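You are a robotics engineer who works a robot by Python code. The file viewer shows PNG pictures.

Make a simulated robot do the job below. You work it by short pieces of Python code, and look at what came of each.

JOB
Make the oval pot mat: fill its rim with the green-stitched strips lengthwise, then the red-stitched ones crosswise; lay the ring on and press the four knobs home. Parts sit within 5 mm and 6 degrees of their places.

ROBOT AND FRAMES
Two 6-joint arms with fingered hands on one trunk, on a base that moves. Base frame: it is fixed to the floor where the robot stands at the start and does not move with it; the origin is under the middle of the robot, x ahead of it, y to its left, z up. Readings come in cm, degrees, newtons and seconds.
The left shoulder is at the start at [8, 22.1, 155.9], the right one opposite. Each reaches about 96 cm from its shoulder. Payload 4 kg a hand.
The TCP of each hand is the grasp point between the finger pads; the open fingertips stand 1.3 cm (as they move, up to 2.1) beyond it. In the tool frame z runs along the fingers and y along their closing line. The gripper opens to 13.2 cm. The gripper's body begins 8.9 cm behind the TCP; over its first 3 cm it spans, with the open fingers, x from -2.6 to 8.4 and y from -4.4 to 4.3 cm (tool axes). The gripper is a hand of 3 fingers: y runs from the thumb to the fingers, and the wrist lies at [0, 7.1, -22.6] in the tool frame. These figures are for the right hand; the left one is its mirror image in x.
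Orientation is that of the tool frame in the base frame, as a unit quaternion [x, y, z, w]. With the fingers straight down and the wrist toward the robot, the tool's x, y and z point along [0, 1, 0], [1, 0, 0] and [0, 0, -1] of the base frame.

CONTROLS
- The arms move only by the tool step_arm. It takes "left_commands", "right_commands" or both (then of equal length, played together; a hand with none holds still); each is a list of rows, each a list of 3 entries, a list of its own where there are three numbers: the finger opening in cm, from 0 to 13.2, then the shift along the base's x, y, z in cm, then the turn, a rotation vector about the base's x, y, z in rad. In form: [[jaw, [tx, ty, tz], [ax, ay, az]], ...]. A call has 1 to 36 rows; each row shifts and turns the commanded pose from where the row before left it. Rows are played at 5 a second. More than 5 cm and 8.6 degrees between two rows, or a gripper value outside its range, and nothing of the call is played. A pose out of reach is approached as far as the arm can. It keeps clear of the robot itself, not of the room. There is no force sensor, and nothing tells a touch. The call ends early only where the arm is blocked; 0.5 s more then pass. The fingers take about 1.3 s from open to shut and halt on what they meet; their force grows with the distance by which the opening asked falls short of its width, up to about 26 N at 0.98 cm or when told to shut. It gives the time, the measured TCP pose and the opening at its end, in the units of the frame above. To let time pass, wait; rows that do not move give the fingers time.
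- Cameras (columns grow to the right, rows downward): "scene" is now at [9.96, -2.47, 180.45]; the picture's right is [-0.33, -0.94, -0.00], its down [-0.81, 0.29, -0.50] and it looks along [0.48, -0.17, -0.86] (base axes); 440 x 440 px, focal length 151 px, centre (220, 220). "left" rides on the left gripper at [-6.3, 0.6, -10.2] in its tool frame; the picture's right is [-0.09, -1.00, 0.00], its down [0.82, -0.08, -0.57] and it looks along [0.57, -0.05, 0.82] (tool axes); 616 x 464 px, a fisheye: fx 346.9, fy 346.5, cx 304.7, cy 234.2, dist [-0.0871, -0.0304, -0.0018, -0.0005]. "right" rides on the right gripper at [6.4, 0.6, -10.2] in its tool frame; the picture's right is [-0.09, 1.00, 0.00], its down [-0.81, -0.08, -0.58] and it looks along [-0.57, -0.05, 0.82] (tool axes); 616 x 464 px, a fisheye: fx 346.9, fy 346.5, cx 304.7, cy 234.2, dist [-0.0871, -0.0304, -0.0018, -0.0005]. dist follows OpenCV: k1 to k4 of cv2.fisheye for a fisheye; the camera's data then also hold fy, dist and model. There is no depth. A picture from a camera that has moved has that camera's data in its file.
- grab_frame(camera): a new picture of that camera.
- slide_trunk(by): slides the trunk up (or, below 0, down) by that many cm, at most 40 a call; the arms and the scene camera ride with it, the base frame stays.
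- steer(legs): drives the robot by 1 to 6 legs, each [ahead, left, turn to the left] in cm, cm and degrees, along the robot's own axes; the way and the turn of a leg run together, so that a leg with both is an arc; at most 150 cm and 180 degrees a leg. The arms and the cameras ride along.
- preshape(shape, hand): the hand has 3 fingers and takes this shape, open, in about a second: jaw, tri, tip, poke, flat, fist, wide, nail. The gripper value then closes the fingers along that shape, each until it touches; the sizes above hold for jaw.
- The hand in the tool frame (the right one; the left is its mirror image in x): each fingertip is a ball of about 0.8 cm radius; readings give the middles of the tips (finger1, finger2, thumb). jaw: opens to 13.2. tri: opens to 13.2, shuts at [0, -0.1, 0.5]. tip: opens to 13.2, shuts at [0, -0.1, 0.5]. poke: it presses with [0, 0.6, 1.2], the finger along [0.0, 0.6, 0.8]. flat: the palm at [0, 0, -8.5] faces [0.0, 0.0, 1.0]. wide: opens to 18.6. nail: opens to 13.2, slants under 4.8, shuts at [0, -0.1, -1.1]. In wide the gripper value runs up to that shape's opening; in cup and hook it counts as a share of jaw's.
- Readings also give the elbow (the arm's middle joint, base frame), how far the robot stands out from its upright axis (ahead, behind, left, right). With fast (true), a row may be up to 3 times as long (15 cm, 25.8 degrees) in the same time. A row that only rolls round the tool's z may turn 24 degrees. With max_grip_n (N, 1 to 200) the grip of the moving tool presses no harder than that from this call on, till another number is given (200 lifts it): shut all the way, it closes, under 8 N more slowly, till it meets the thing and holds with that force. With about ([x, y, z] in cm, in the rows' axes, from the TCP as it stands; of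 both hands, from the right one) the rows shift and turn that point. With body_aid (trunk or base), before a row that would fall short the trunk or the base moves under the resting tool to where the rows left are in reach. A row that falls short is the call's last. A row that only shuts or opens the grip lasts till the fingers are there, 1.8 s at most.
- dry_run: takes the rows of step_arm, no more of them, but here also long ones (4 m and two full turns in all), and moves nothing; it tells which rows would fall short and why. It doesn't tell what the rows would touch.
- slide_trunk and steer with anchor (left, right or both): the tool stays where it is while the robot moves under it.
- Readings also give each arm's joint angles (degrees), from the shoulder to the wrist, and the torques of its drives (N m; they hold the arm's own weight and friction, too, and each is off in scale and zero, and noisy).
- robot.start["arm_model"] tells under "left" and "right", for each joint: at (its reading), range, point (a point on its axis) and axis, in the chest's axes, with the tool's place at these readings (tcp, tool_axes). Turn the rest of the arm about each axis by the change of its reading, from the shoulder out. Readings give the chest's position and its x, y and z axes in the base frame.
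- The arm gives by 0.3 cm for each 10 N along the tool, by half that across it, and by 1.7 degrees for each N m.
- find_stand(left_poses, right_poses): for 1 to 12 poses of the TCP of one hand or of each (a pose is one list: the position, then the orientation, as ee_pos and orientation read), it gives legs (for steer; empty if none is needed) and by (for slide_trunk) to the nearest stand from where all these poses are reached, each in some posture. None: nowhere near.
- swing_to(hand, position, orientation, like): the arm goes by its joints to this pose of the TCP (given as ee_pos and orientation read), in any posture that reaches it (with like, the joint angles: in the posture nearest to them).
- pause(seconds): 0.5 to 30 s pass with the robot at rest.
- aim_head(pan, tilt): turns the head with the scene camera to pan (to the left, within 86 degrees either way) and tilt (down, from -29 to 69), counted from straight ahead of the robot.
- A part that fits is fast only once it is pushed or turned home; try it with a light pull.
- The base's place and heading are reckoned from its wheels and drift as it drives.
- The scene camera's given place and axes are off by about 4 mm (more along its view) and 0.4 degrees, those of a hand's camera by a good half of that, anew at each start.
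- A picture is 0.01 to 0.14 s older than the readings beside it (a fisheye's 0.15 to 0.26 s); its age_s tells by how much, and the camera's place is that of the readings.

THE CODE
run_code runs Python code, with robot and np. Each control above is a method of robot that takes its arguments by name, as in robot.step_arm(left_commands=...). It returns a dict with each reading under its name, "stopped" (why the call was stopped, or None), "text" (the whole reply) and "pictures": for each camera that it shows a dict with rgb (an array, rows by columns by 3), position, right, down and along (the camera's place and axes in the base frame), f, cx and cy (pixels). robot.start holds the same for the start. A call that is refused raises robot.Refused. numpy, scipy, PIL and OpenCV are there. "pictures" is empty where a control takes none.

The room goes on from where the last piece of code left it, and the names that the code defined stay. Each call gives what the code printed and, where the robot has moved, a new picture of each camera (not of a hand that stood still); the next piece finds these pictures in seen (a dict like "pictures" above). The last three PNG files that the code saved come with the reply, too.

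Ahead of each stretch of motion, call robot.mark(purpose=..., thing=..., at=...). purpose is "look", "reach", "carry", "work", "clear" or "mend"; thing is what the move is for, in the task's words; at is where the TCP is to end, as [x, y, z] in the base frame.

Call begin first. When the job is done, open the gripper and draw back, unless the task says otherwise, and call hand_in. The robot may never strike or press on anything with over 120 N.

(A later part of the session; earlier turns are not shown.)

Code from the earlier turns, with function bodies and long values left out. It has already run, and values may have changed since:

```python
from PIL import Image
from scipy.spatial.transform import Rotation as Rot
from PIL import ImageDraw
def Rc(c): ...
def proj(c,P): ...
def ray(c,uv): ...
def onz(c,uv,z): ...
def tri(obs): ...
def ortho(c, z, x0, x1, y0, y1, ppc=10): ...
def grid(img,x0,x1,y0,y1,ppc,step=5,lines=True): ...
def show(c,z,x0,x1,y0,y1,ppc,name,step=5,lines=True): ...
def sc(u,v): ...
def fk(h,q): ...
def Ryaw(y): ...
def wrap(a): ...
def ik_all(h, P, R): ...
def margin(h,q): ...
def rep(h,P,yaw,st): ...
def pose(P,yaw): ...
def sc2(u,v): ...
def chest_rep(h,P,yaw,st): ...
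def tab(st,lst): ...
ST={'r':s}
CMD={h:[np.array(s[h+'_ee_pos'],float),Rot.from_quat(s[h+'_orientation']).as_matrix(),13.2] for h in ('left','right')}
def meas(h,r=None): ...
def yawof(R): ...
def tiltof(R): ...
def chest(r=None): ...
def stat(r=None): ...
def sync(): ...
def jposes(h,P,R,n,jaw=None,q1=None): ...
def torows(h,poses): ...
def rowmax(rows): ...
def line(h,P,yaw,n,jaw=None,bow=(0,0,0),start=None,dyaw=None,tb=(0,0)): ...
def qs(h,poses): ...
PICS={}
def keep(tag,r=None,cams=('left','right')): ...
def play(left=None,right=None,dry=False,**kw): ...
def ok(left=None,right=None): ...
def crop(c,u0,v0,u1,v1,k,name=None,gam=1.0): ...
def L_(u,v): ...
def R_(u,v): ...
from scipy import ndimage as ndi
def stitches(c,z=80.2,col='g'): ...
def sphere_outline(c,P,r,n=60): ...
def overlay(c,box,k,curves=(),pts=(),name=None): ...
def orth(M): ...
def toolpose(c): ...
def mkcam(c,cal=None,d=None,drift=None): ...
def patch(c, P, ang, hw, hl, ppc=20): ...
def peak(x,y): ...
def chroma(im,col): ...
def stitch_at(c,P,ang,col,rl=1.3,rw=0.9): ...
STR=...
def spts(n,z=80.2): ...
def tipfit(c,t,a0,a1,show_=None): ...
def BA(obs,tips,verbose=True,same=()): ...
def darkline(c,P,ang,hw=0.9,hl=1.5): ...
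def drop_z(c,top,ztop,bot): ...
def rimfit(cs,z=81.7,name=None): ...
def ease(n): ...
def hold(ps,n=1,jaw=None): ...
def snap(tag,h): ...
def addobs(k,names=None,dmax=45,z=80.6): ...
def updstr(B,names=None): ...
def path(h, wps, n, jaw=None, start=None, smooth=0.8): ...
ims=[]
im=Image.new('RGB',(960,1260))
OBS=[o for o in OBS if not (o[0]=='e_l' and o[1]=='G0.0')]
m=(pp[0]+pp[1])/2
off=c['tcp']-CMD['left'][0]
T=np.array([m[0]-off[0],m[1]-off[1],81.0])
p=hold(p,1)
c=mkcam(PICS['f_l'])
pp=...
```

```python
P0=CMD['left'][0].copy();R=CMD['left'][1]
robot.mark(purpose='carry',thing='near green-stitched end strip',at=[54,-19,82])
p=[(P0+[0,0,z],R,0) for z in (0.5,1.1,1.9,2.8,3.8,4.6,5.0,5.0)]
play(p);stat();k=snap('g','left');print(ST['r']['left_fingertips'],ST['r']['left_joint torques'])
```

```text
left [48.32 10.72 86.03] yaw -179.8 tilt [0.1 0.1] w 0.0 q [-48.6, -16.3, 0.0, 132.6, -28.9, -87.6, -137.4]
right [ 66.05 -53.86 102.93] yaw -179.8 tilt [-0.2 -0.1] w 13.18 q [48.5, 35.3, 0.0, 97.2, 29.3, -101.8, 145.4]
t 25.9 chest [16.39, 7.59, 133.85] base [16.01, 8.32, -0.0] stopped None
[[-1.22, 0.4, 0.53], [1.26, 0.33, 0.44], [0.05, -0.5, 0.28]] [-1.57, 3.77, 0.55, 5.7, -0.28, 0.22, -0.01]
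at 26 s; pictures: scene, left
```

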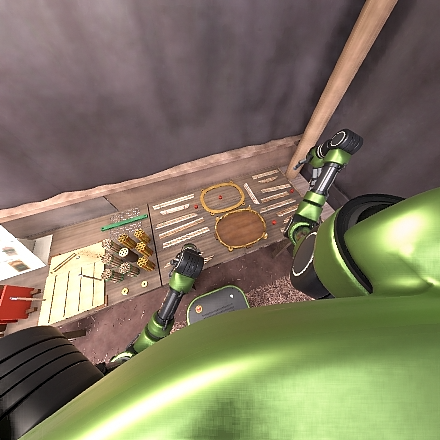

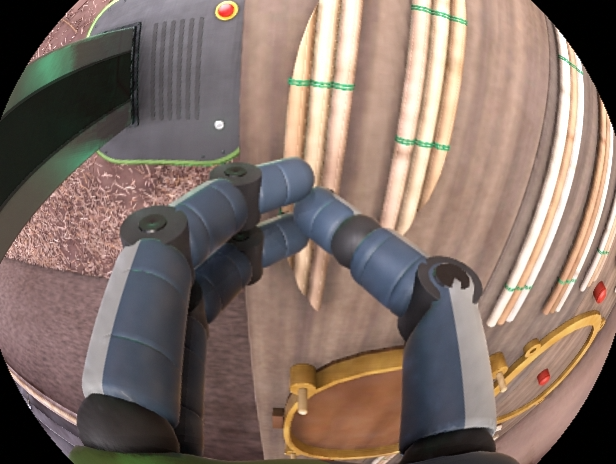

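```python
robot.mark(purpose='mend',thing='near green-stitched end strip',at=[48.4,10.6,84])
ST['r']=robot.preshape(shape='nail',hand='left');stat();print(ST['r']['left_fingertips']);CMD['left'][2]=13.2
print(ST['r']['text'][:400])
P0=CMD['left'][0].copy()
p=hold(line('left',(48.35,10.6,84.0),180.2,4,jaw=4.0),3)
play(p);stat();k=snap('h','left');print(ST['r']['left_fingertips'],ST['r']['left_joint torques'])
crop(PICS[k],160,100,460,340,4,'a.png',gam=0.8)
```

```text
left [48.31 10.73 86.01] yaw -179.8 tilt [ 0. -0.] w 13.15 q [-48.6, -16.3, 0.0, 132.6, -28.9, -87.6, -137.4]
right [ 66.05 -53.87 102.93] yaw -179.8 tilt [-0.2 -0.1] w 13.18 q [48.5, 35.3, 0.0, 97.2, 29.3, -101.7, 145.4]
t 26.9 chest [16.39, 7.59, 133.85] base [16.01, 8.32, -0.0] stopped None
[[-1.21, 6.84, 0.82], [1.2, 7.04, 0.7], [0.06, -6.9, 0.71]]
time_s: 26.9
left_ee_pos: [48.31, 10.73, 86.01]
left_orientation: [0.708, -0.706, 0.0, 0.0]
left_width: 13.15
left_shape: nail
left_fingertips: [[-1.21, 6.84, 0.82], [1.2, 7.04, 0.7], [0.06, -6.9, 0.71]]
left_joint angles: [-48.6, -16.3, 0.0, 132.6, -28.9, -87.6, -137.4]
left_joint torques: [-1.37, 3.69, 0.29, 6.72, -0.22, 0.23, 0.03]
left_elbow: [19.73, 34.91, 96.71]
right_ee_pos: [66.05, -53.87,
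left [48.5  10.64 84.04] yaw -179.8 tilt [ 0. -0.] w 4.09 q [-48.3, -17.1, 0.0, 129.6, -28.9, -84.2, -135.9]
right [ 66.05 -53.87 102.92] yaw -179.8 tilt [-0.2 -0.1] w 13.18 q [48.5, 35.3, 0.0, 97.2, 29.3, -101.7, 145.4]
t 29.0 chest [16.39, 7.59, 133.85] base [16.01, 8.32, -0.0] stopped None
[[-1.25, 2.82, -1.15], [1.25, 2.77, -1.02], [-0.02, -2.95, -1.18]] [-1.66, 3.52, 0.46, 6.74, -0.34, 0.26, 0.0]
at 29 s; pictures: scene, left, a.png
```

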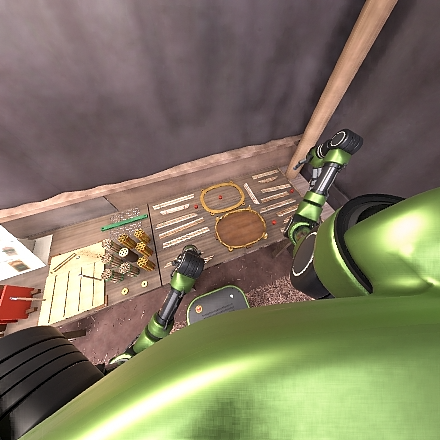

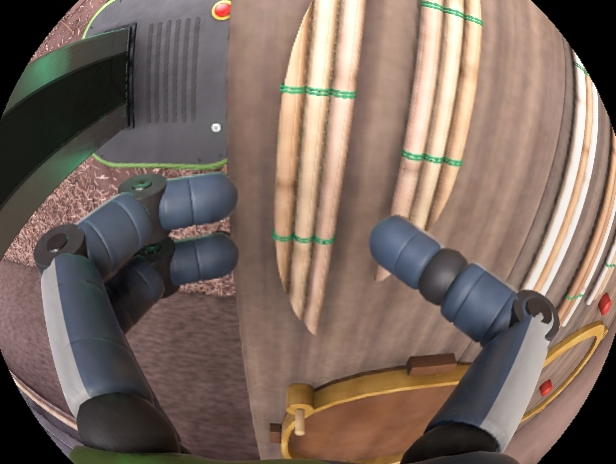

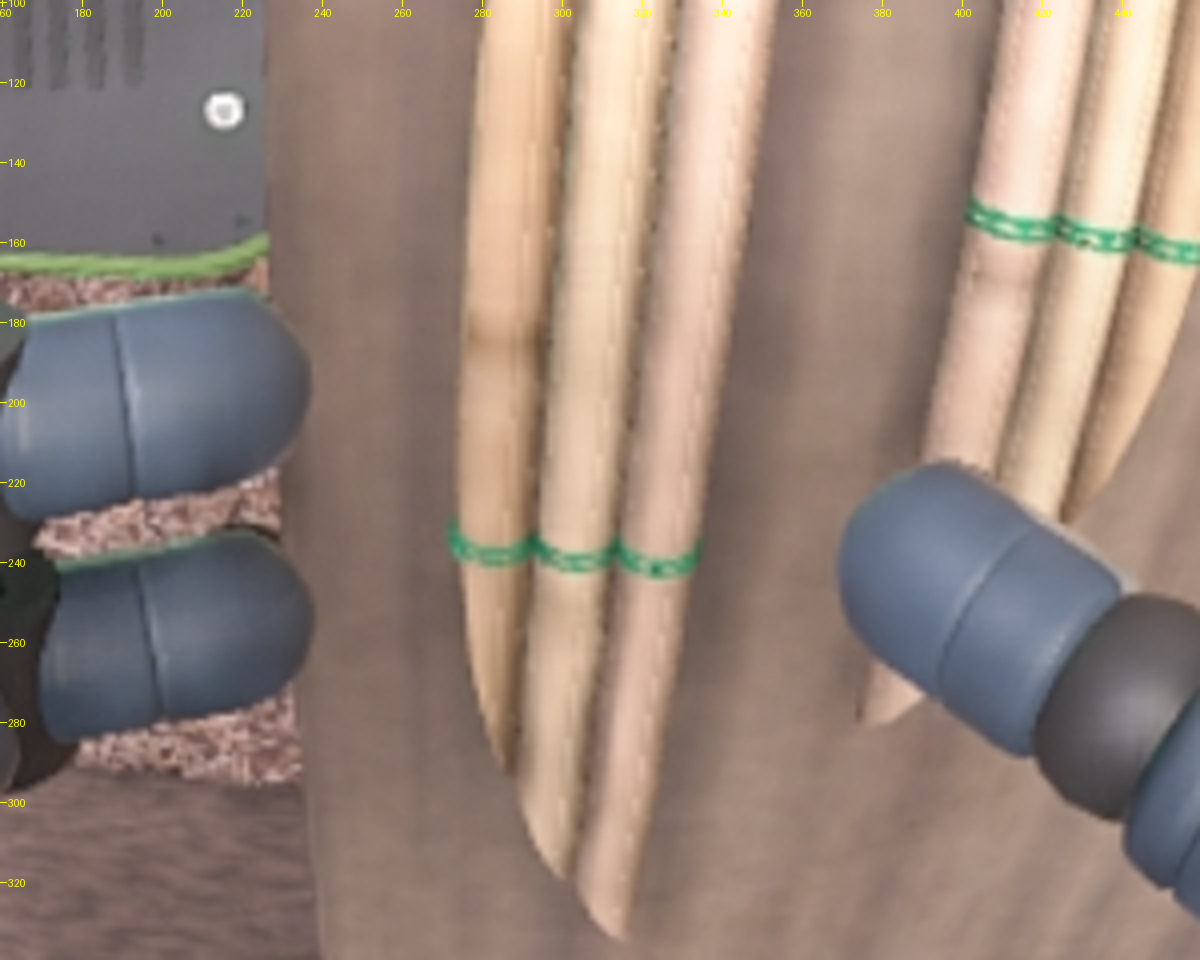

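```python
def locate(k,n,z=80.65,rl=1.0,rw=0.7):
    c=mkcam(PICS[k]);pp=[stitch_at(c,P,STR[n][2],STR[n][4],rl,rw) for P in spts(n,z)]
    print(k,n,[None if p is None else (p[0][:2].round(2).tolist(),round(float(p[1]),2)) for p in pp],'tcp',c['tcp'].round(2))
    if pp[0] and pp[1]:
        a,b=pp[0][0],pp[1][0];L=np.linalg.norm(b-a);sp=STR[n][3];zz=c['position'][2]-(c['position'][2]-z)*sp/L
        a,b=[onz(c,proj(c,q),zz) for q in (a,b)];m=(a+b)/2;an=np.degrees(np.arctan2(*(b-a)[1::-1]))
        print('   centre',m.round(2),'ang %.2f'%an);return m,an
for k in ('c_l','d_l','e_l','f_l','g_l','h_l'):
    if k>'e': locate(k,'G-3')
    locate(k,'G+3')
```

```text
c_l G+3 [([54.03, 12.17], 3.16), ([53.92, 19.23], 2.91)] tcp [ 59.82  20.04 103.11]
   centre [53.96 15.67 80.54] ang 90.94
d_l G+3 [([54.0, 12.16], 3.1), ([53.79, 19.24], 3.07)] tcp [49.47 14.22 87.88]
   centre [53.89 15.7  80.65] ang 91.72
e_l G-3 [([48.32, 7.1], 2.98), ([48.3, 14.22], 3.05)] tcp [48.71 13.63 81.36]
   centre [48.31 10.7  80.7 ] ang 90.17
e_l G+3 [None, ([53.77, 19.17], 3.08)] tcp [48.71 13.63 81.36]
f_l G-3 [([48.55, 7.13], 3.07), ([48.44, 14.3], 3.04)] tcp [48.43 10.65 81.49]
   centre [48.49 10.79 80.78] ang 90.93
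f_l G+3 [([54.04, 12.17], 3.14), None] tcp [48.43 10.65 81.49]
g_l G-3 [None, ([48.65, 14.39], 3.08)] tcp [48.2  10.67 86.05]
g_l G+3 [([54.02, 12.16], 3.09), None] tcp [48.2  10.67 86.05]
h_l G-3 [([48.67, 7.21], 3.12), ([48.58, 14.36], 3.07)] tcp [48.37 10.62 84.01]
   centre [48.62 10.83 80.76] ang 90.72
h_l G+3 [([53.98, 12.13], 3.11), None] tcp [48.37 10.62 84.01]
at 29 s; pictures: none, as the robot has not moved
```

```python
def tq(h): 
    r=ST['r'];print(h,'cmd',CMD[h][0].round(2),'meas',r[h+'_ee_pos'],'tilt',tiltof(meas(h)[1]).round(1),'w',r[h+'_width'],'tips',r[h+'_fingertips'],'tq',r[h+'_joint torques'],'t',r['time_s'])
robot.mark(purpose='reach',thing='near green-stitched end strip',at=[48.5,10.8,80.0])
p=hold(line('left',(48.52,10.8,80.05),180.7,7,jaw=4.0),1)
play(p);tq('left');k=snap('i','left');locate(k,'G-3',80.72);locate(k,'G+3',80.72)
```

```text
left cmd [48.52 10.8  80.05] meas [48.46, 10.9, 79.91] tilt [-0.2  0.1] w 3.98 tips [[-1.25, 2.82, -1.15], [1.25, 2.77, -1.02], [0.0, -2.89, -1.19]] tq [-1.45, 2.21, 0.89, 6.3, -0.42, 0.23, 0.0] t 30.8
i_l G-3 [([48.62, 7.57], 2.91), ([48.53, 14.49], 2.94)] tcp [48.36 10.84 79.87]
   centre [48.59 10.89 80.5 ] ang 90.80
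i_l G+3 [([53.7, 12.34], 3.04), None] tcp [48.36 10.84 79.87]
at 31 s; pictures: scene, left
```

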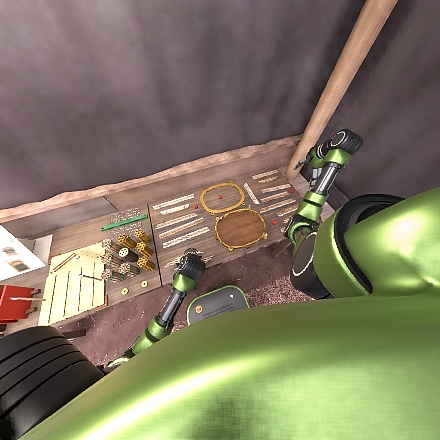

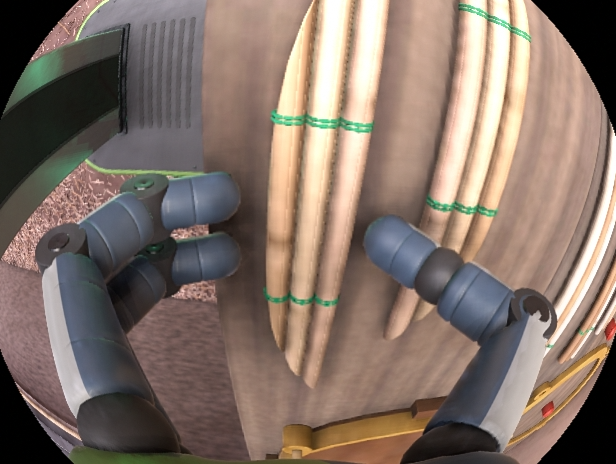

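```python
P0=CMD['left'][0].copy();R=CMD['left'][1]
play([(P0+[0,0,-0.2],R,4.0),(P0+[0,0,-0.35],R,4.0)]);tq('left')
```

```text
left cmd [48.52 10.8  79.7 ] meas [48.45, 10.84, 79.83] tilt [0.1 0.1] w 4.05 tips [[-1.25, 2.82, -1.15], [1.25, 2.77, -1.02], [0.0, -2.89, -1.19]] tq [-1.67, 0.34, -0.01, 4.97, -0.21, -0.35, 0.0] t 31.5
at 32 s; pictures: scene
```

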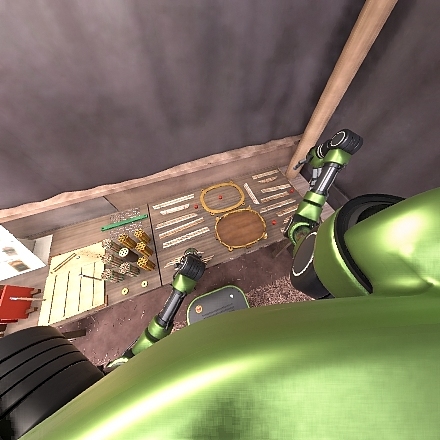

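```python
P0=CMD['left'][0].copy()
play([(P0+[0.03,0,0.08],R,0),(P0+[0.03,0,0.08],R,0),(P0+[0.03,0,0.08],R,0)],max_grip_n=5);tq('left');k=snap('j','left');locate(k,'G-3',80.72);locate(k,'G+3',80.72)
```

```text
left cmd [48.55 10.8  79.78] meas [48.43, 10.89, 79.79] tilt [-0.   0.2] w 2.69 tips [[-1.24, 2.03, -1.08], [1.22, 2.05, -1.1], [-0.04, -2.29, -1.22]] tq [-1.49, 1.61, 0.75, 4.59, 0.17, -0.2, -0.07] t 33.1
j_l G-3 [([48.61, 7.18], 2.99), ([48.52, 14.31], 3.01)] tcp [48.46 10.83 79.8 ]
   centre [48.56 10.79 80.78] ang 90.73
j_l G+3 [([53.96, 12.09], 3.16), None] tcp [48.46 10.83 79.8 ]
at 33 s; pictures: scene, left
```

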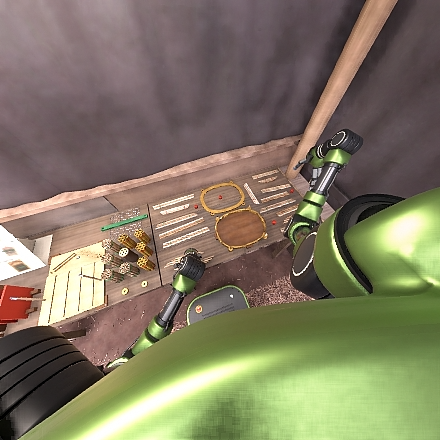

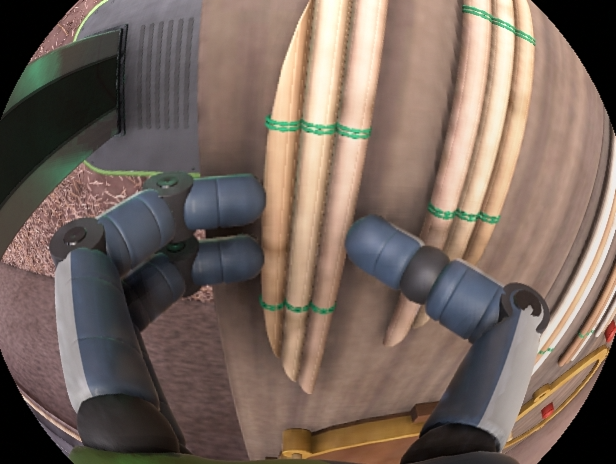

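```python
P0=CMD['left'][0].copy()
robot.mark(purpose='carry',thing='near green-stitched end strip',at=[54,-19,82])
play([(P0+[0,0,z],R,0) for z in (0.4,1.1,1.9,2.7,3.5,4.1,4.1)]);tq('left');k=snap('k','left');locate(k,'G-3',84.7)
```

```text
left cmd [48.55 10.8  83.88] meas [48.37, 10.79, 83.82] tilt [-0.2  0.1] w 0.04 tips [[-1.18, 0.48, -1.08], [1.1, 0.43, -1.21], [0.03, -0.69, -1.35]] tq [-1.7, 3.84, 0.58, 5.74, -0.36, 0.15, -0.01] t 35.1
k_l G-3 [None, None] tcp [48.3  10.77 83.78]
at 35 s; pictures: scene, left
```

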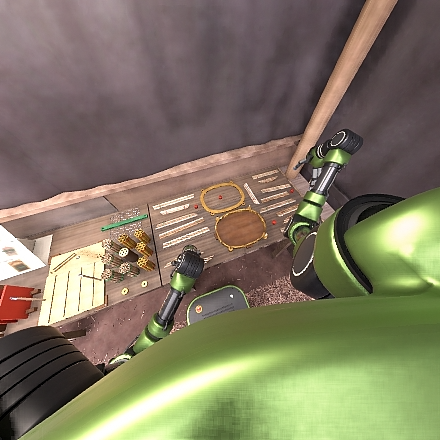

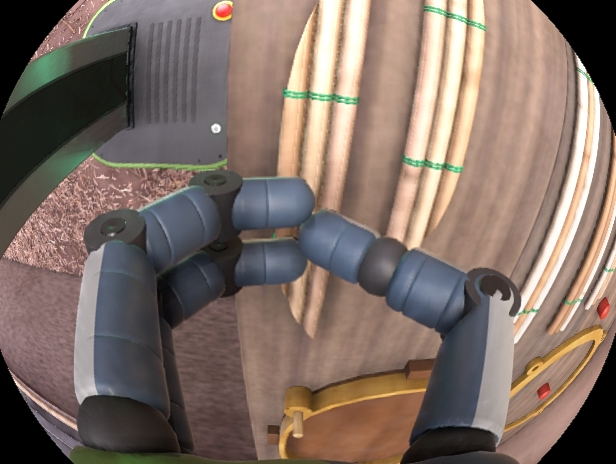

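```python
locate('k_l','G-3',80.72)
ims=[]
for k in ('c_l','d_l','g_l','h_l','f_l','j_l'):
    c=mkcam(PICS[k]);sl=(62.4-c['position'][0])/(c['position'][2]-80)
    a=ortho(c,80.0,60.5,69,13,17,40)
    pr=a.astype(float).mean(2).mean(1);X=69-(np.arange(len(pr))+.5)/40
    g=ndi.gaussian_filter1d(pr,8)-ndi.gaussian_filter1d(pr,2);m=(X>61.6)&(X<62.85);xs,v=peak(X[m],g[m])
    br=ndi.gaussian_filter1d(pr,1.5);m=(X>65.8)&(X<68.5);xf,_=peak(X[m],np.gradient(br)[m])
    print(k,'slope %.2f'%sl,'far slope %.2f'%((xf-c['position'][0])/(c['position'][2]-80)),'seam %.2f (%.1f)'%(xs,v),'far edge %.2f'%xf,'diff %.2f'%(xf-xs))
    ims.append(grid(a,60.5,69,13,17,40,step=1,lines=False))
im=Image.new('RGB',(160*6,340))
for i,a in enumerate(ims): im.paste(a,(160*i,0))
im.save('a.png')
crop(PICS['j_l'],235,210,385,400,6,'b.png',gam=0.8)
```

```text
k_l G-3 [None, ([48.58, 14.36], 3.01)] tcp [48.3  10.77 83.78]
c_l slope 0.09 far slope 0.21 seam 62.37 (20.4) far edge 66.35 diff 3.98
d_l slope 0.75 far slope 1.00 seam 62.34 (17.2) far edge 66.96 diff 4.63
g_l slope 0.91 far slope 1.21 seam 62.40 (18.5) far edge 67.25 diff 4.85
h_l slope 1.03 far slope 1.39 seam 62.36 (15.8) far edge 67.35 diff 5.00
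f_l slope 1.27 far slope 1.73 seam 62.39 (15.5) far edge 67.73 diff 5.34
j_l slope 1.47 far slope 1.81 seam 62.33 (13.5) far edge 65.81 diff 3.48
at 35 s; pictures: a.png, b.png
```

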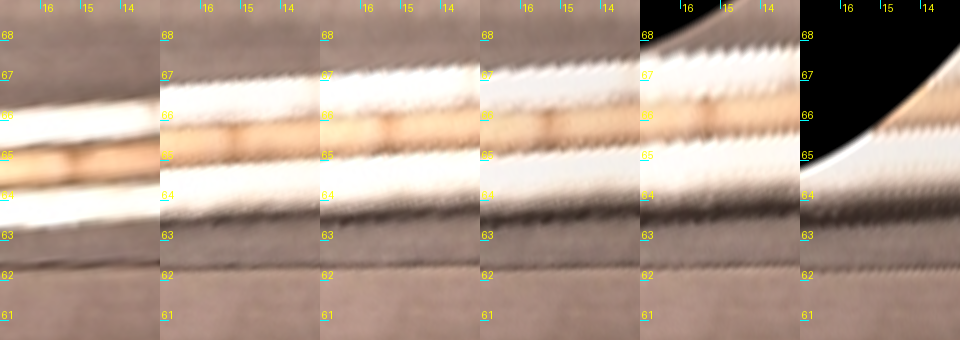

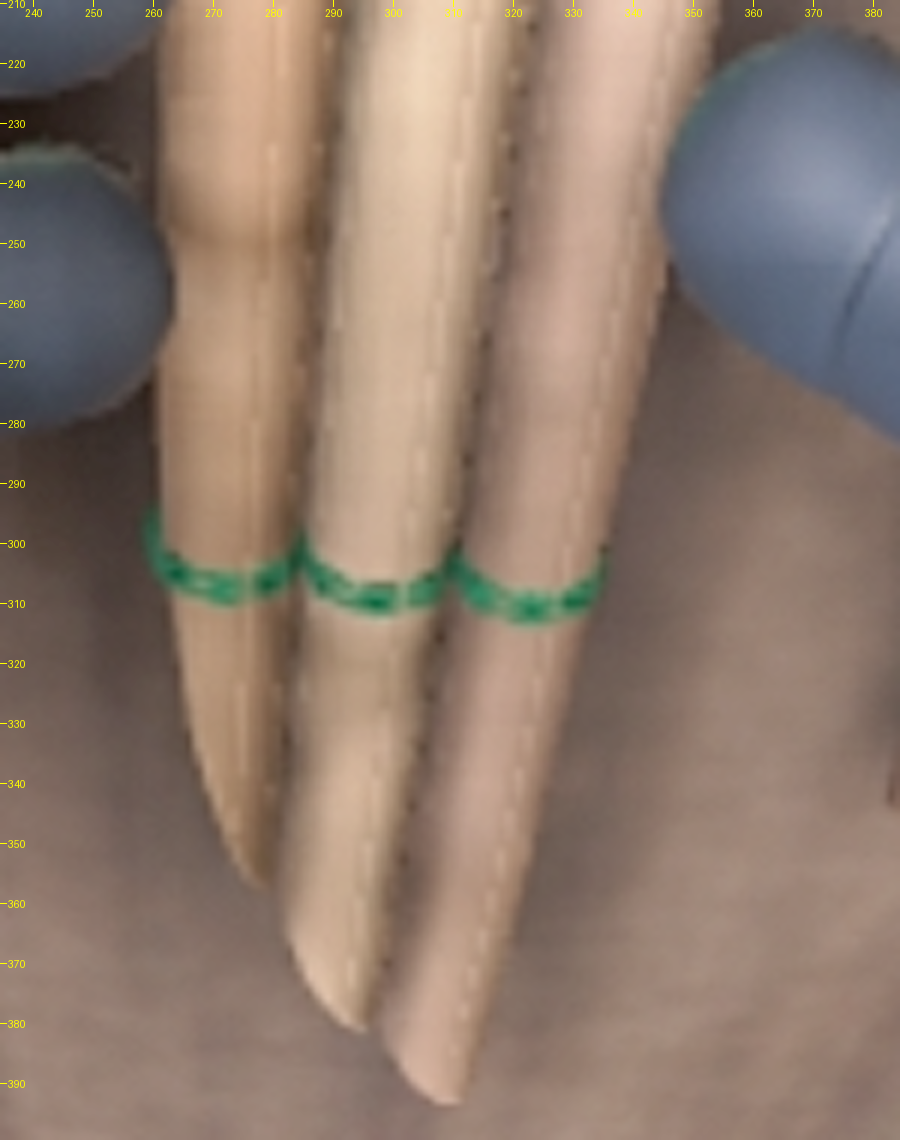

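```python
def Rt(yaw,roll=0,pitch=0):
    # roll>0 lowers the thumb
    return Ryaw(yaw)@Rot.from_euler('xy',[-roll,pitch],degrees=True).as_matrix()
R=Rt(180.7,1.3);print((R@np.array([0,-2.3,0]))[2])
robot.mark(purpose='mend',thing='near green-stitched end strip',at=[48.55,10.8,79.5])
p=[(np.array([48.56,10.8,z]),R,4.0) for z in (83.6,83.0,82.2,81.3,80.5,79.95,79.6,79.45)]
play(p);tq('left');k=snap('l0','left');locate(k,'G-3',80.72)
play([(p[-1][0],R,0)]*2,max_grip_n=5);tq('left');k=snap('l','left');locate(k,'G-3',80.72);locate(k,'G+3',80.72)
crop(PICS[k],200,100,420,330,4,'a.png',gam=0.8)
```

```text
-0.05218086721739712
left cmd [48.56 10.8  79.45] meas [48.81, 10.72, 79.66] tilt [-0.6 -0. ] w 4.0 tips [[-1.28, 2.79, -1.11], [1.22, 2.8, -1.02], [-0.02, -2.71, -1.26]] tq [-1.94, -0.74, 0.38, 3.02, 0.4, -0.29, 0.04] t 37.4
l0_l G-3 [([48.82, 7.26], 2.97), ([48.77, 14.35], 3.0)] tcp [48.75 10.73 79.69]
   centre [48.79 10.81 80.73] ang 90.42
left cmd [48.56 10.8  79.45] meas [48.8, 10.88, 79.75] tilt [-0.6 -0. ] w 2.84 tips [[-1.21, 2.01, -1.07], [1.26, 1.95, -1.13], [-0.02, -2.26, -1.5]] tq [-2.1, -0.64, 0.4, 2.45, 1.05, -0.88, 0.03] t 38.6
l_l G-3 [([48.98, 7.37], 2.99), ([48.91, 14.49], 3.0)] tcp [48.75 10.86 79.77]
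   centre [48.94 10.95 80.76] ang 90.62
l_l G+3 [([53.94, 12.27], 3.13), None] tcp [48.75 10.86 79.77]
at 39 s; pictures: scene, left, a.png
```

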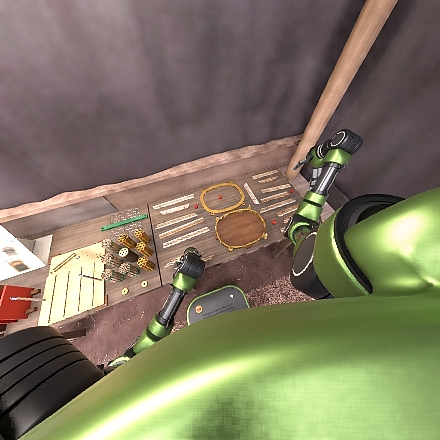

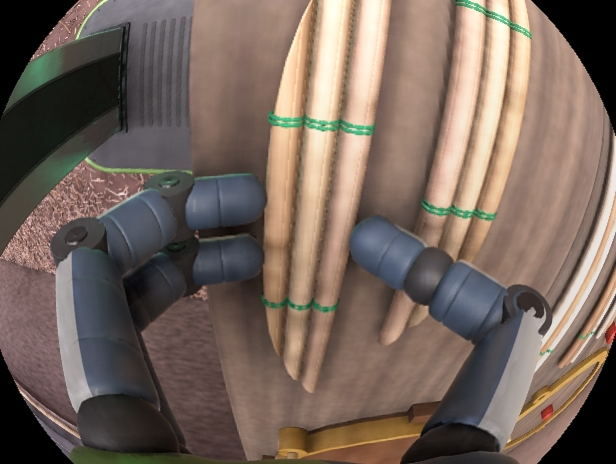

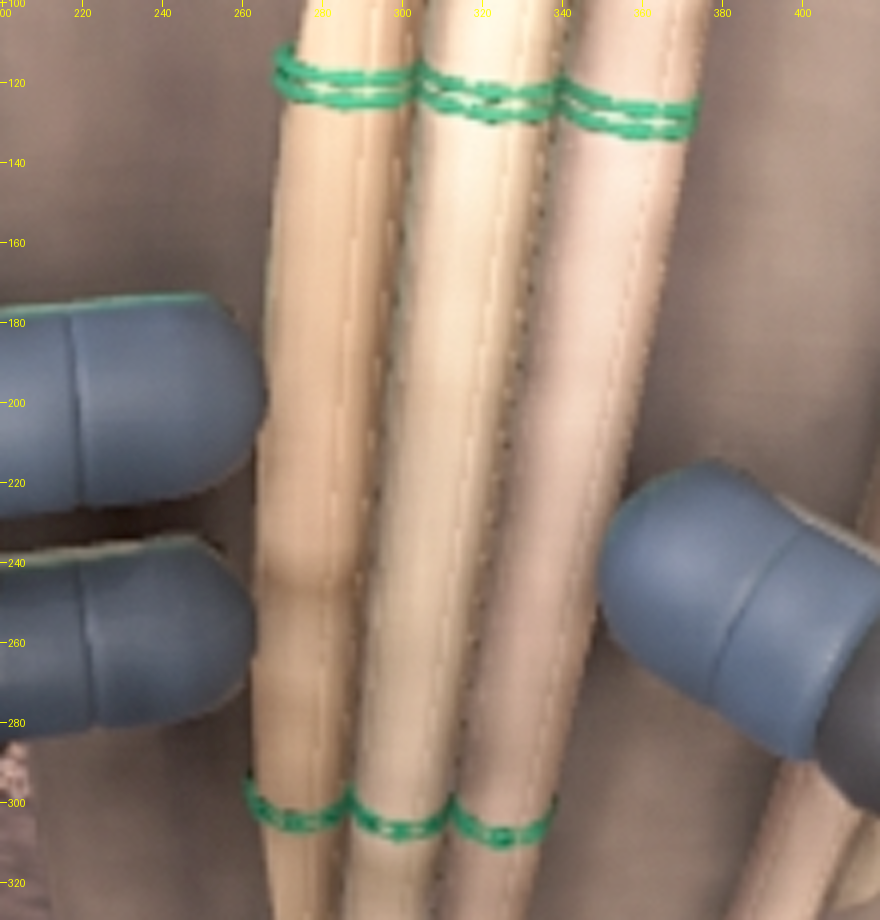

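```python
P0=CMD['left'][0].copy()
robot.mark(purpose='carry',thing='near green-stitched end strip',at=[54,-19,82])
play([(P0+[0,0,z],R,0) for z in (0.5,1.1)]);tq('left');k=snap('m','left');locate(k,'G-3',81.2);locate(k,'G+3',80.72)
crop(PICS[k],200,100,420,330,4,'a.png',gam=0.8)
```

```text
left cmd [48.56 10.8  80.55] meas [48.5, 10.83, 80.4] tilt [-1.4  0.1] w 2.3 tips [[-1.23, 1.87, -1.2], [1.24, 1.81, -1.27], [-0.04, -2.03, -1.29]] tq [-1.45, 2.88, 0.82, 6.17, -0.24, 0.07, -0.03] t 39.6
m_l G-3 [([48.79, 7.35], 2.69), ([48.73, 14.4], 2.86)] tcp [48.53 10.78 80.46]
   centre [48.76 10.85 81.15] ang 90.48
m_l G+3 [([53.99, 12.09], 3.14), None] tcp [48.53 10.78 80.46]
at 40 s; pictures: scene, left, a.png
```

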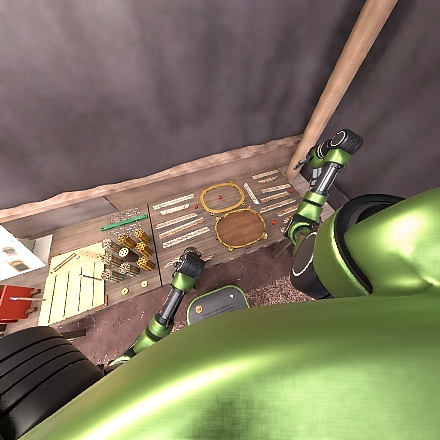

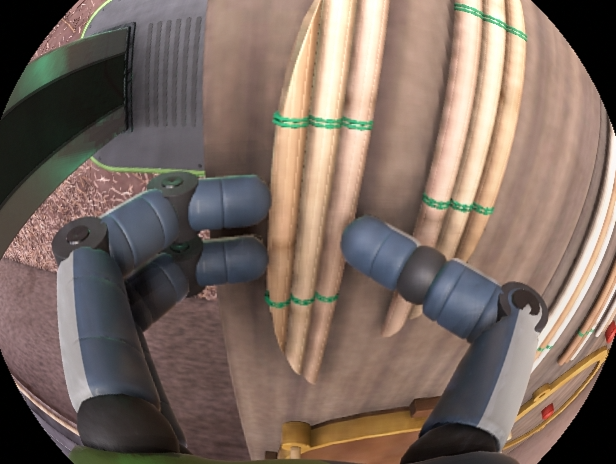

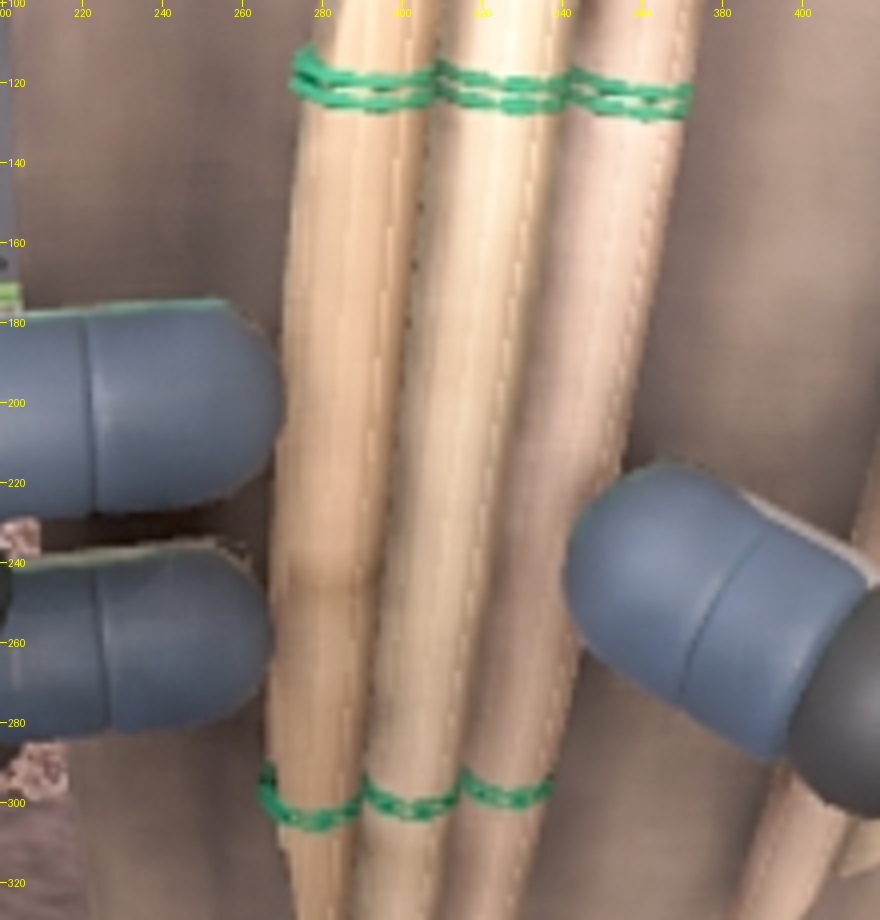

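```python
def avgsnap(h,n=6):
    return np.mean([robot.grab_frame(camera=h)['pictures'][h]['rgb'] for _ in range(n)],0).astype(np.uint8)
c=dict(PICS['m_l']);c['rgb']=avgsnap('left')
A=crop(c,215,160,285,295,7,gam=0.55);B_=crop(c,325,195,425,300,7,gam=0.55)
im=Image.new('RGB',(1200,945));im.paste(A,(0,0));im.paste(B_,(495,0));im.save('a.png')
crop(PICS['k_l'],200,150,420,320,5,'b.png',gam=0.6)
```

```text
at 40 s; pictures: a.png, b.png
```

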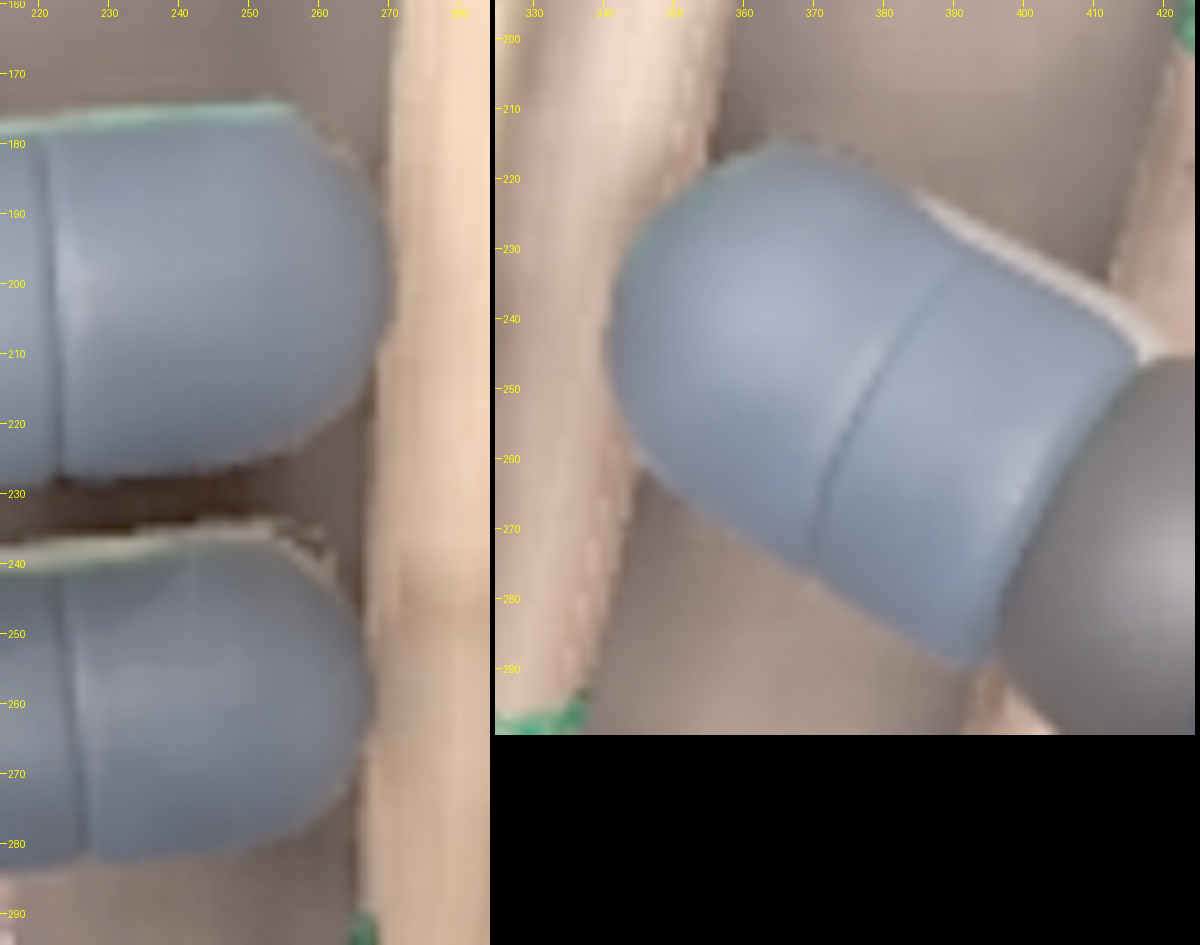

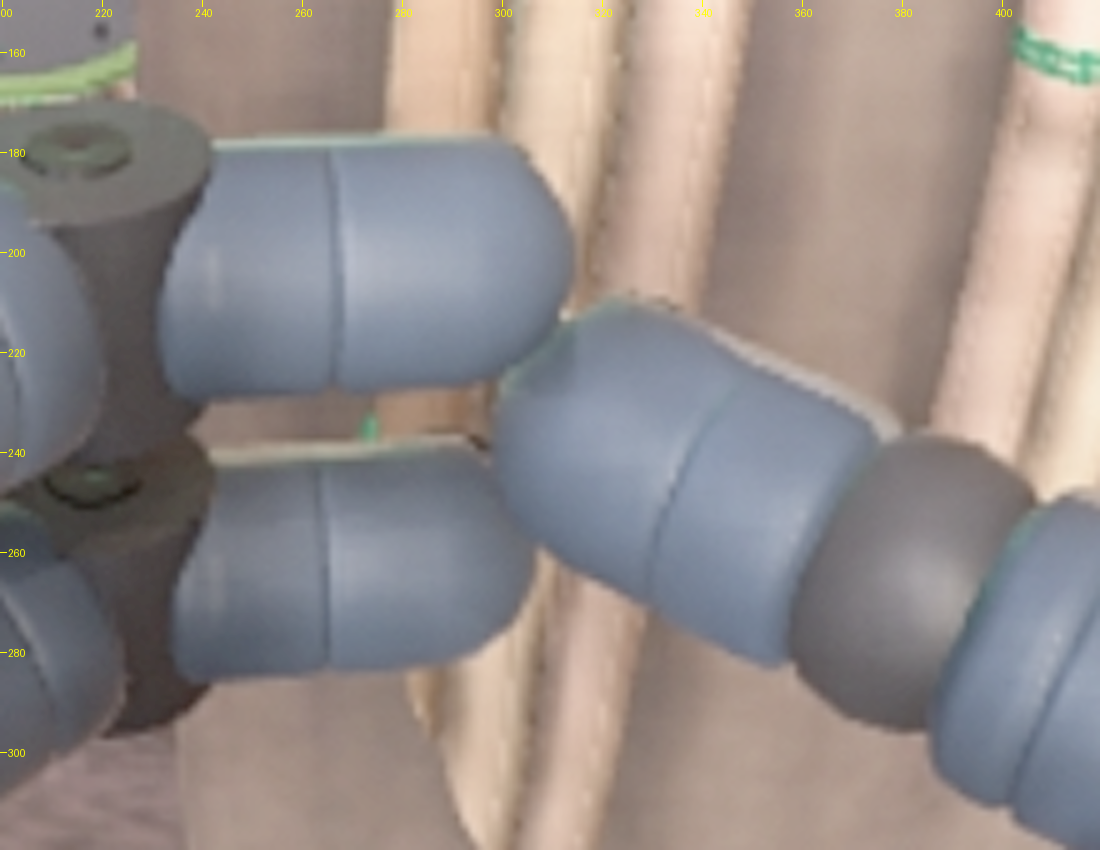

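```python
robot.mark(purpose='mend',thing='near green-stitched end strip',at=[48.7,10.8,79.7])
R=Rt(180.6,3.2);P=np.array([48.68,10.83,79.65])
play([(np.array([48.6,10.8,80.5]),Rt(180.6,2),3.7),(np.array([48.65,10.8,80.3]),R,3.7),(P+[0,0,.25],R,3.7),(P,R,3.7)]);tq('left');k=snap('n0','left');locate(k,'G-3',80.72)
play([(P,R,0)],max_grip_n=2);tq('left');k=snap('n1','left');locate(k,'G-3',80.72)
robot.mark(purpose='carry',thing='near green-stitched end strip',at=[54,-19,82])
play([(P+[0,0,z],R,0) for z in (0.5,1.2)]);tq('left');k=snap('n2','left');locate(k,'G-3',81.4)
ims=[crop(PICS[k],220,105,410,325,3,gam=0.8) for k in ('n1_l','n2_l')]
im=Image.new('RGB',(1140,660));im.paste(ims[0],(0,0));im.paste(ims[1],(570,0));im.save('a.png')
```

```text
left cmd [48.68 10.83 79.65] meas [48.82, 10.83, 79.89] tilt [-2.8 -0.3] w 3.81 tips [[-1.16, 2.75, -1.07], [1.19, 2.74, -1.1], [0.04, -2.69, -1.25]] tq [-2.28, 0.33, 0.96, 3.98, 0.53, -0.19, 0.17] t 41.0
n0_l G-3 [([48.98, 7.36], 2.98), ([48.91, 14.47], 3.0)] tcp [48.75 10.77 79.88]
   centre [48.94 10.94 80.75] ang 90.55
left cmd [48.68 10.83 79.65] meas [48.74, 10.72, 79.88] tilt [-2.8 -0.3] w 2.94 tips [[-1.22, 2.06, -1.1], [1.23, 2.14, -1.06], [-0.07, -2.23, -1.25]] tq [-1.58, 1.77, 0.72, 3.99, 0.44, -0.52, -0.09] t 42.2
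n1_l G-3 [([48.84, 7.28], 2.96), ([48.76, 14.39], 3.0)] tcp [48.71 10.64 79.83]
   centre [48.8  10.86 80.75] ang 90.59
left cmd [48.68 10.83 80.85] meas [48.65, 10.91, 80.74] tilt [-3.2 -0.2] w 2.06 tips [[-1.14, 1.81, -1.07], [1.22, 1.84, -1.01], [-0.06, -1.97, -1.22]] tq [-1.42, 3.73, 0.64, 6.01, -0.38, 0.1, 0.04] t 43.2
n2_l G-3 [([48.6, 7.96], 2.84), ([48.53, 14.63], 2.83)] tcp [48.55 10.78 80.77]
   centre [48.57 10.92 80.8 ] ang 90.56
at 43 s; pictures: scene, left, a.png
```

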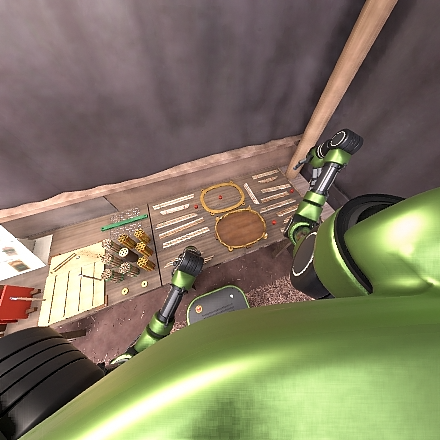

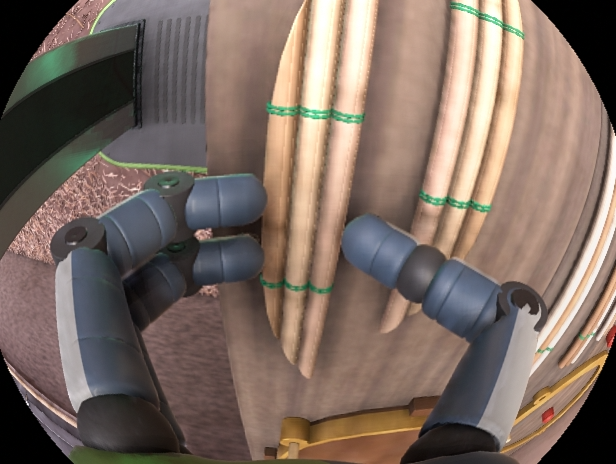

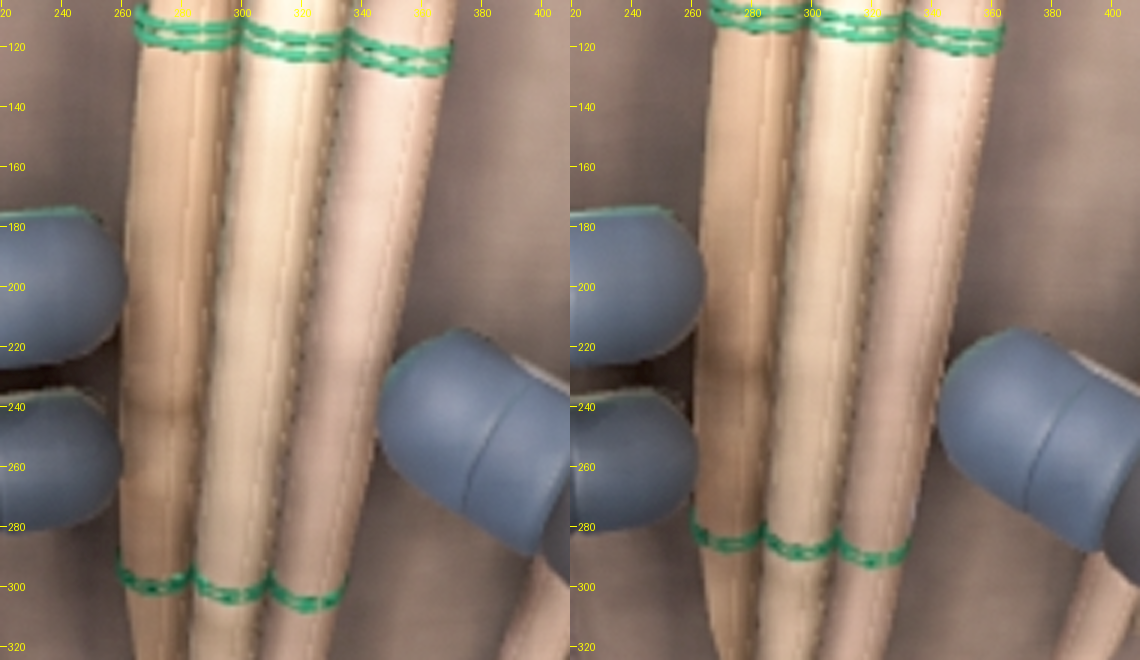

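```python
robot.mark(purpose='mend',thing='near green-stitched end strip',at=[48.6,10.9,79.8])
R=Rt(180.6,1.0);P=np.array([48.6,10.88,79.78])
play([(np.array([48.62,10.85,80.85]),Rt(180.6,2),3.7),(np.array([48.6,10.88,80.4]),R,3.7),(P+[0,0,.2],R,3.7),(P,R,3.7)]);tq('left');k=snap('o0','left');locate(k,'G-3',80.72)
play([(P,R,0)]*2,max_grip_n=9);tq('left');k=snap('o1','left');locate(k,'G-3',80.72)
robot.mark(purpose='carry',thing='near green-stitched end strip',at=[54,-19,82])
play([(P+[0,0,z],R,0) for z in (0.15,0.3,0.45,0.45)]);tq('left');k=snap('o2','left');locate(k,'G-3',81.0)
ims=[crop(PICS[k],220,105,410,325,3,gam=0.8) for k in ('o1_l','o2_l')]
im=Image.new('RGB',(1140,660));im.paste(ims[0],(0,0));im.paste(ims[1],(570,0));im.save('a.png')
```

```text
left cmd [48.6  10.88 79.78] meas [48.62, 10.87, 79.94] tilt [-1.1 -0.2] w 3.6 tips [[-1.11, 2.6, -0.99], [1.31, 2.65, -1.03], [0.05, -2.7, -1.15]] tq [-0.77, 2.06, 0.21, 4.4, -0.08, -0.05, -0.08] t 44.6
o0_l G-3 [([48.49, 7.34], 2.99), ([48.45, 14.45], 2.99)] tcp [48.65 10.79 79.91]
   centre [48.47 10.92 80.75] ang 90.37
left cmd [48.6  10.88 79.78] meas [48.72, 10.84, 79.8] tilt [-1.  -0.2] w 2.58 tips [[-1.26, 2.01, -1.07], [1.27, 1.98, -1.17], [0.02, -2.17, -1.41]] tq [-1.82, 2.66, 0.64, 5.13, 0.06, 0.08, 0.11] t 45.8
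o1_l G-3 [([48.69, 7.3], 2.94), ([48.76, 14.43], 3.01)] tcp [48.61 10.8  79.86]
   centre [48.72 10.9  80.78] ang 89.44
left cmd [48.6  10.88 80.23] meas [48.64, 10.85, 80.4] tilt [-1.  -0.2] w 2.25 tips [[-1.17, 1.82, -1.02], [1.16, 1.97, -1.13], [-0.1, -1.92, -1.39]] tq [-1.41, 1.16, 0.56, 4.97, -0.25, -0.01, -0.07] t 47.2
o2_l G-3 [([48.74, 7.37], 2.85), ([48.83, 14.48], 2.93)] tcp [48.64 10.85 80.36]
   centre [48.78 10.94 81.03] ang 89.29
at 47 s; pictures: scene, left, a.png
```

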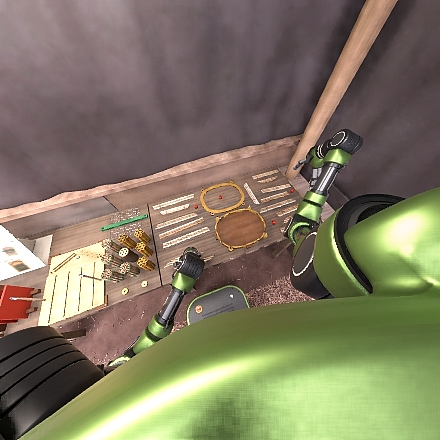

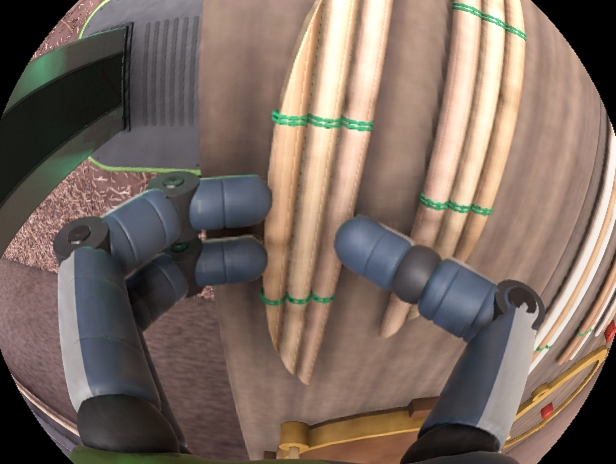

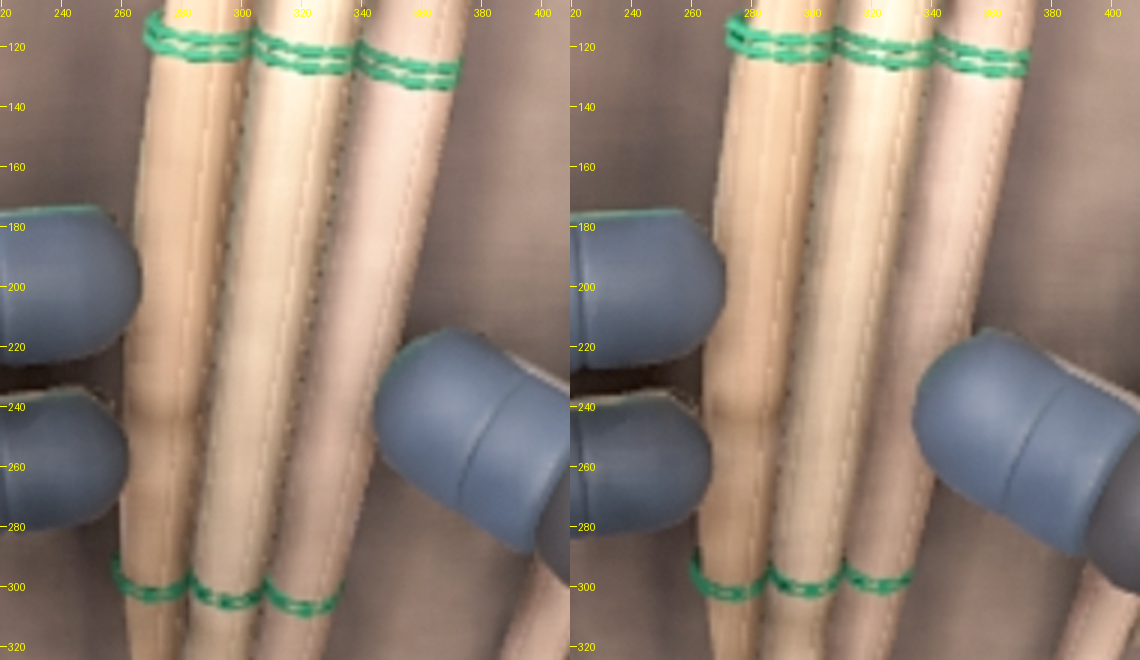

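```python
ST['r']=robot.pause(seconds=2);tq('left');k=snap('o3','left');locate(k,'G-3',81.0)
for k in ('h_l','i_l','j_l','l0_l','l_l','m_l','n0_l','n1_l','o0_l','o1_l','o2_l','o3_l'):
    c=mkcam(PICS[k]);o=[]
    for i,(a0,a1) in enumerate([(-50,70),(-40,70),(130,290)]):
        uv,r,e=tipfit(c,c['tips'][i],a0,a1);o.append((uv.round(1).tolist(),round(r,2)))
    print(k,o)
ims=[crop(PICS[k],220,105,410,325,3,gam=0.8) for k in ('o2_l','o3_l')]
im=Image.new('RGB',(1140,660));im.paste(ims[0],(0,0));im.paste(ims[1],(570,0));im.save('a.png')
```

```text
left cmd [48.6  10.88 80.23] meas [48.64, 10.85, 80.42] tilt [-1.  -0.2] w 2.22 tips [[-1.17, 1.82, -1.02], [1.16, 1.97, -1.13], [-0.04, -1.95, -1.4]] tq [-0.96, 2.22, -0.04, 5.05, -0.25, 0.01, -0.04] t 49.2
o3_l G-3 [([48.75, 7.36], 2.88), ([48.84, 14.47], 2.9)] tcp [48.64 10.85 80.38]
   centre [48.79 10.94 81.04] ang 89.31
h_l [([210.6, 197.0], np.float64(0.78)), ([215.1, 254.8], np.float64(0.76)), ([393.7, 242.0], np.float64(0.84))]
i_l [([214.5, 197.5], np.float64(0.77)), ([217.2, 255.8], np.float64(0.79)), ([389.4, 241.4], np.float64(0.87))]
j_l [([238.9, 199.1], np.float64(0.79)), ([239.9, 258.1], np.float64(0.78)), ([372.0, 242.7], np.float64(0.88))]
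l0_l [([213.1, 197.2], np.float64(0.79)), ([219.9, 255.9], np.float64(0.73)), ([384.1, 244.7], np.float64(0.87))]
l_l [([239.8, 198.5], np.float64(0.78)), ([240.6, 257.6], np.float64(0.77)), ([375.8, 243.5], np.float64(0.86))]
m_l [([244.1, 200.2], np.float64(0.78)), ([244.3, 258.3], np.float64(0.79)), ([368.3, 243.7], np.float64(0.9))]
n0_l [([220.2, 198.6], np.float64(0.74)), ([222.7, 256.3], np.float64(0.73)), ([384.2, 243.6], np.float64(0.87))]
n1_l [([235.4, 200.1], np.float64(0.79)), ([237.4, 258.3], np.float64(0.78)), ([372.3, 243.1], np.float64(0.88))]
o0_l [([222.4, 197.2], np.float64(0.76)), ([224.6, 254.7], np.float64(0.72)), ([384.4, 241.8], np.float64(0.87))]
o1_l [([239.9, 198.8], np.float64(0.79)), ([238.6, 257.5], np.float64(0.79)), ([371.2, 242.2], np.float64(0.88))]
o2_l [([244.6, 199.8], np.float64(0.8)), ([243.1, 258.8], np.float64(0.79)), ([361.4, 243.4], np.float64(0.86))]
o3_l [([246.1, 199.1], np.float64(0.79)), ([243.8, 258.7], np.float64(0.78)), ([361.0, 242.9], np.float64(0.86))]
at 49 s; pictures: scene, a.png
```

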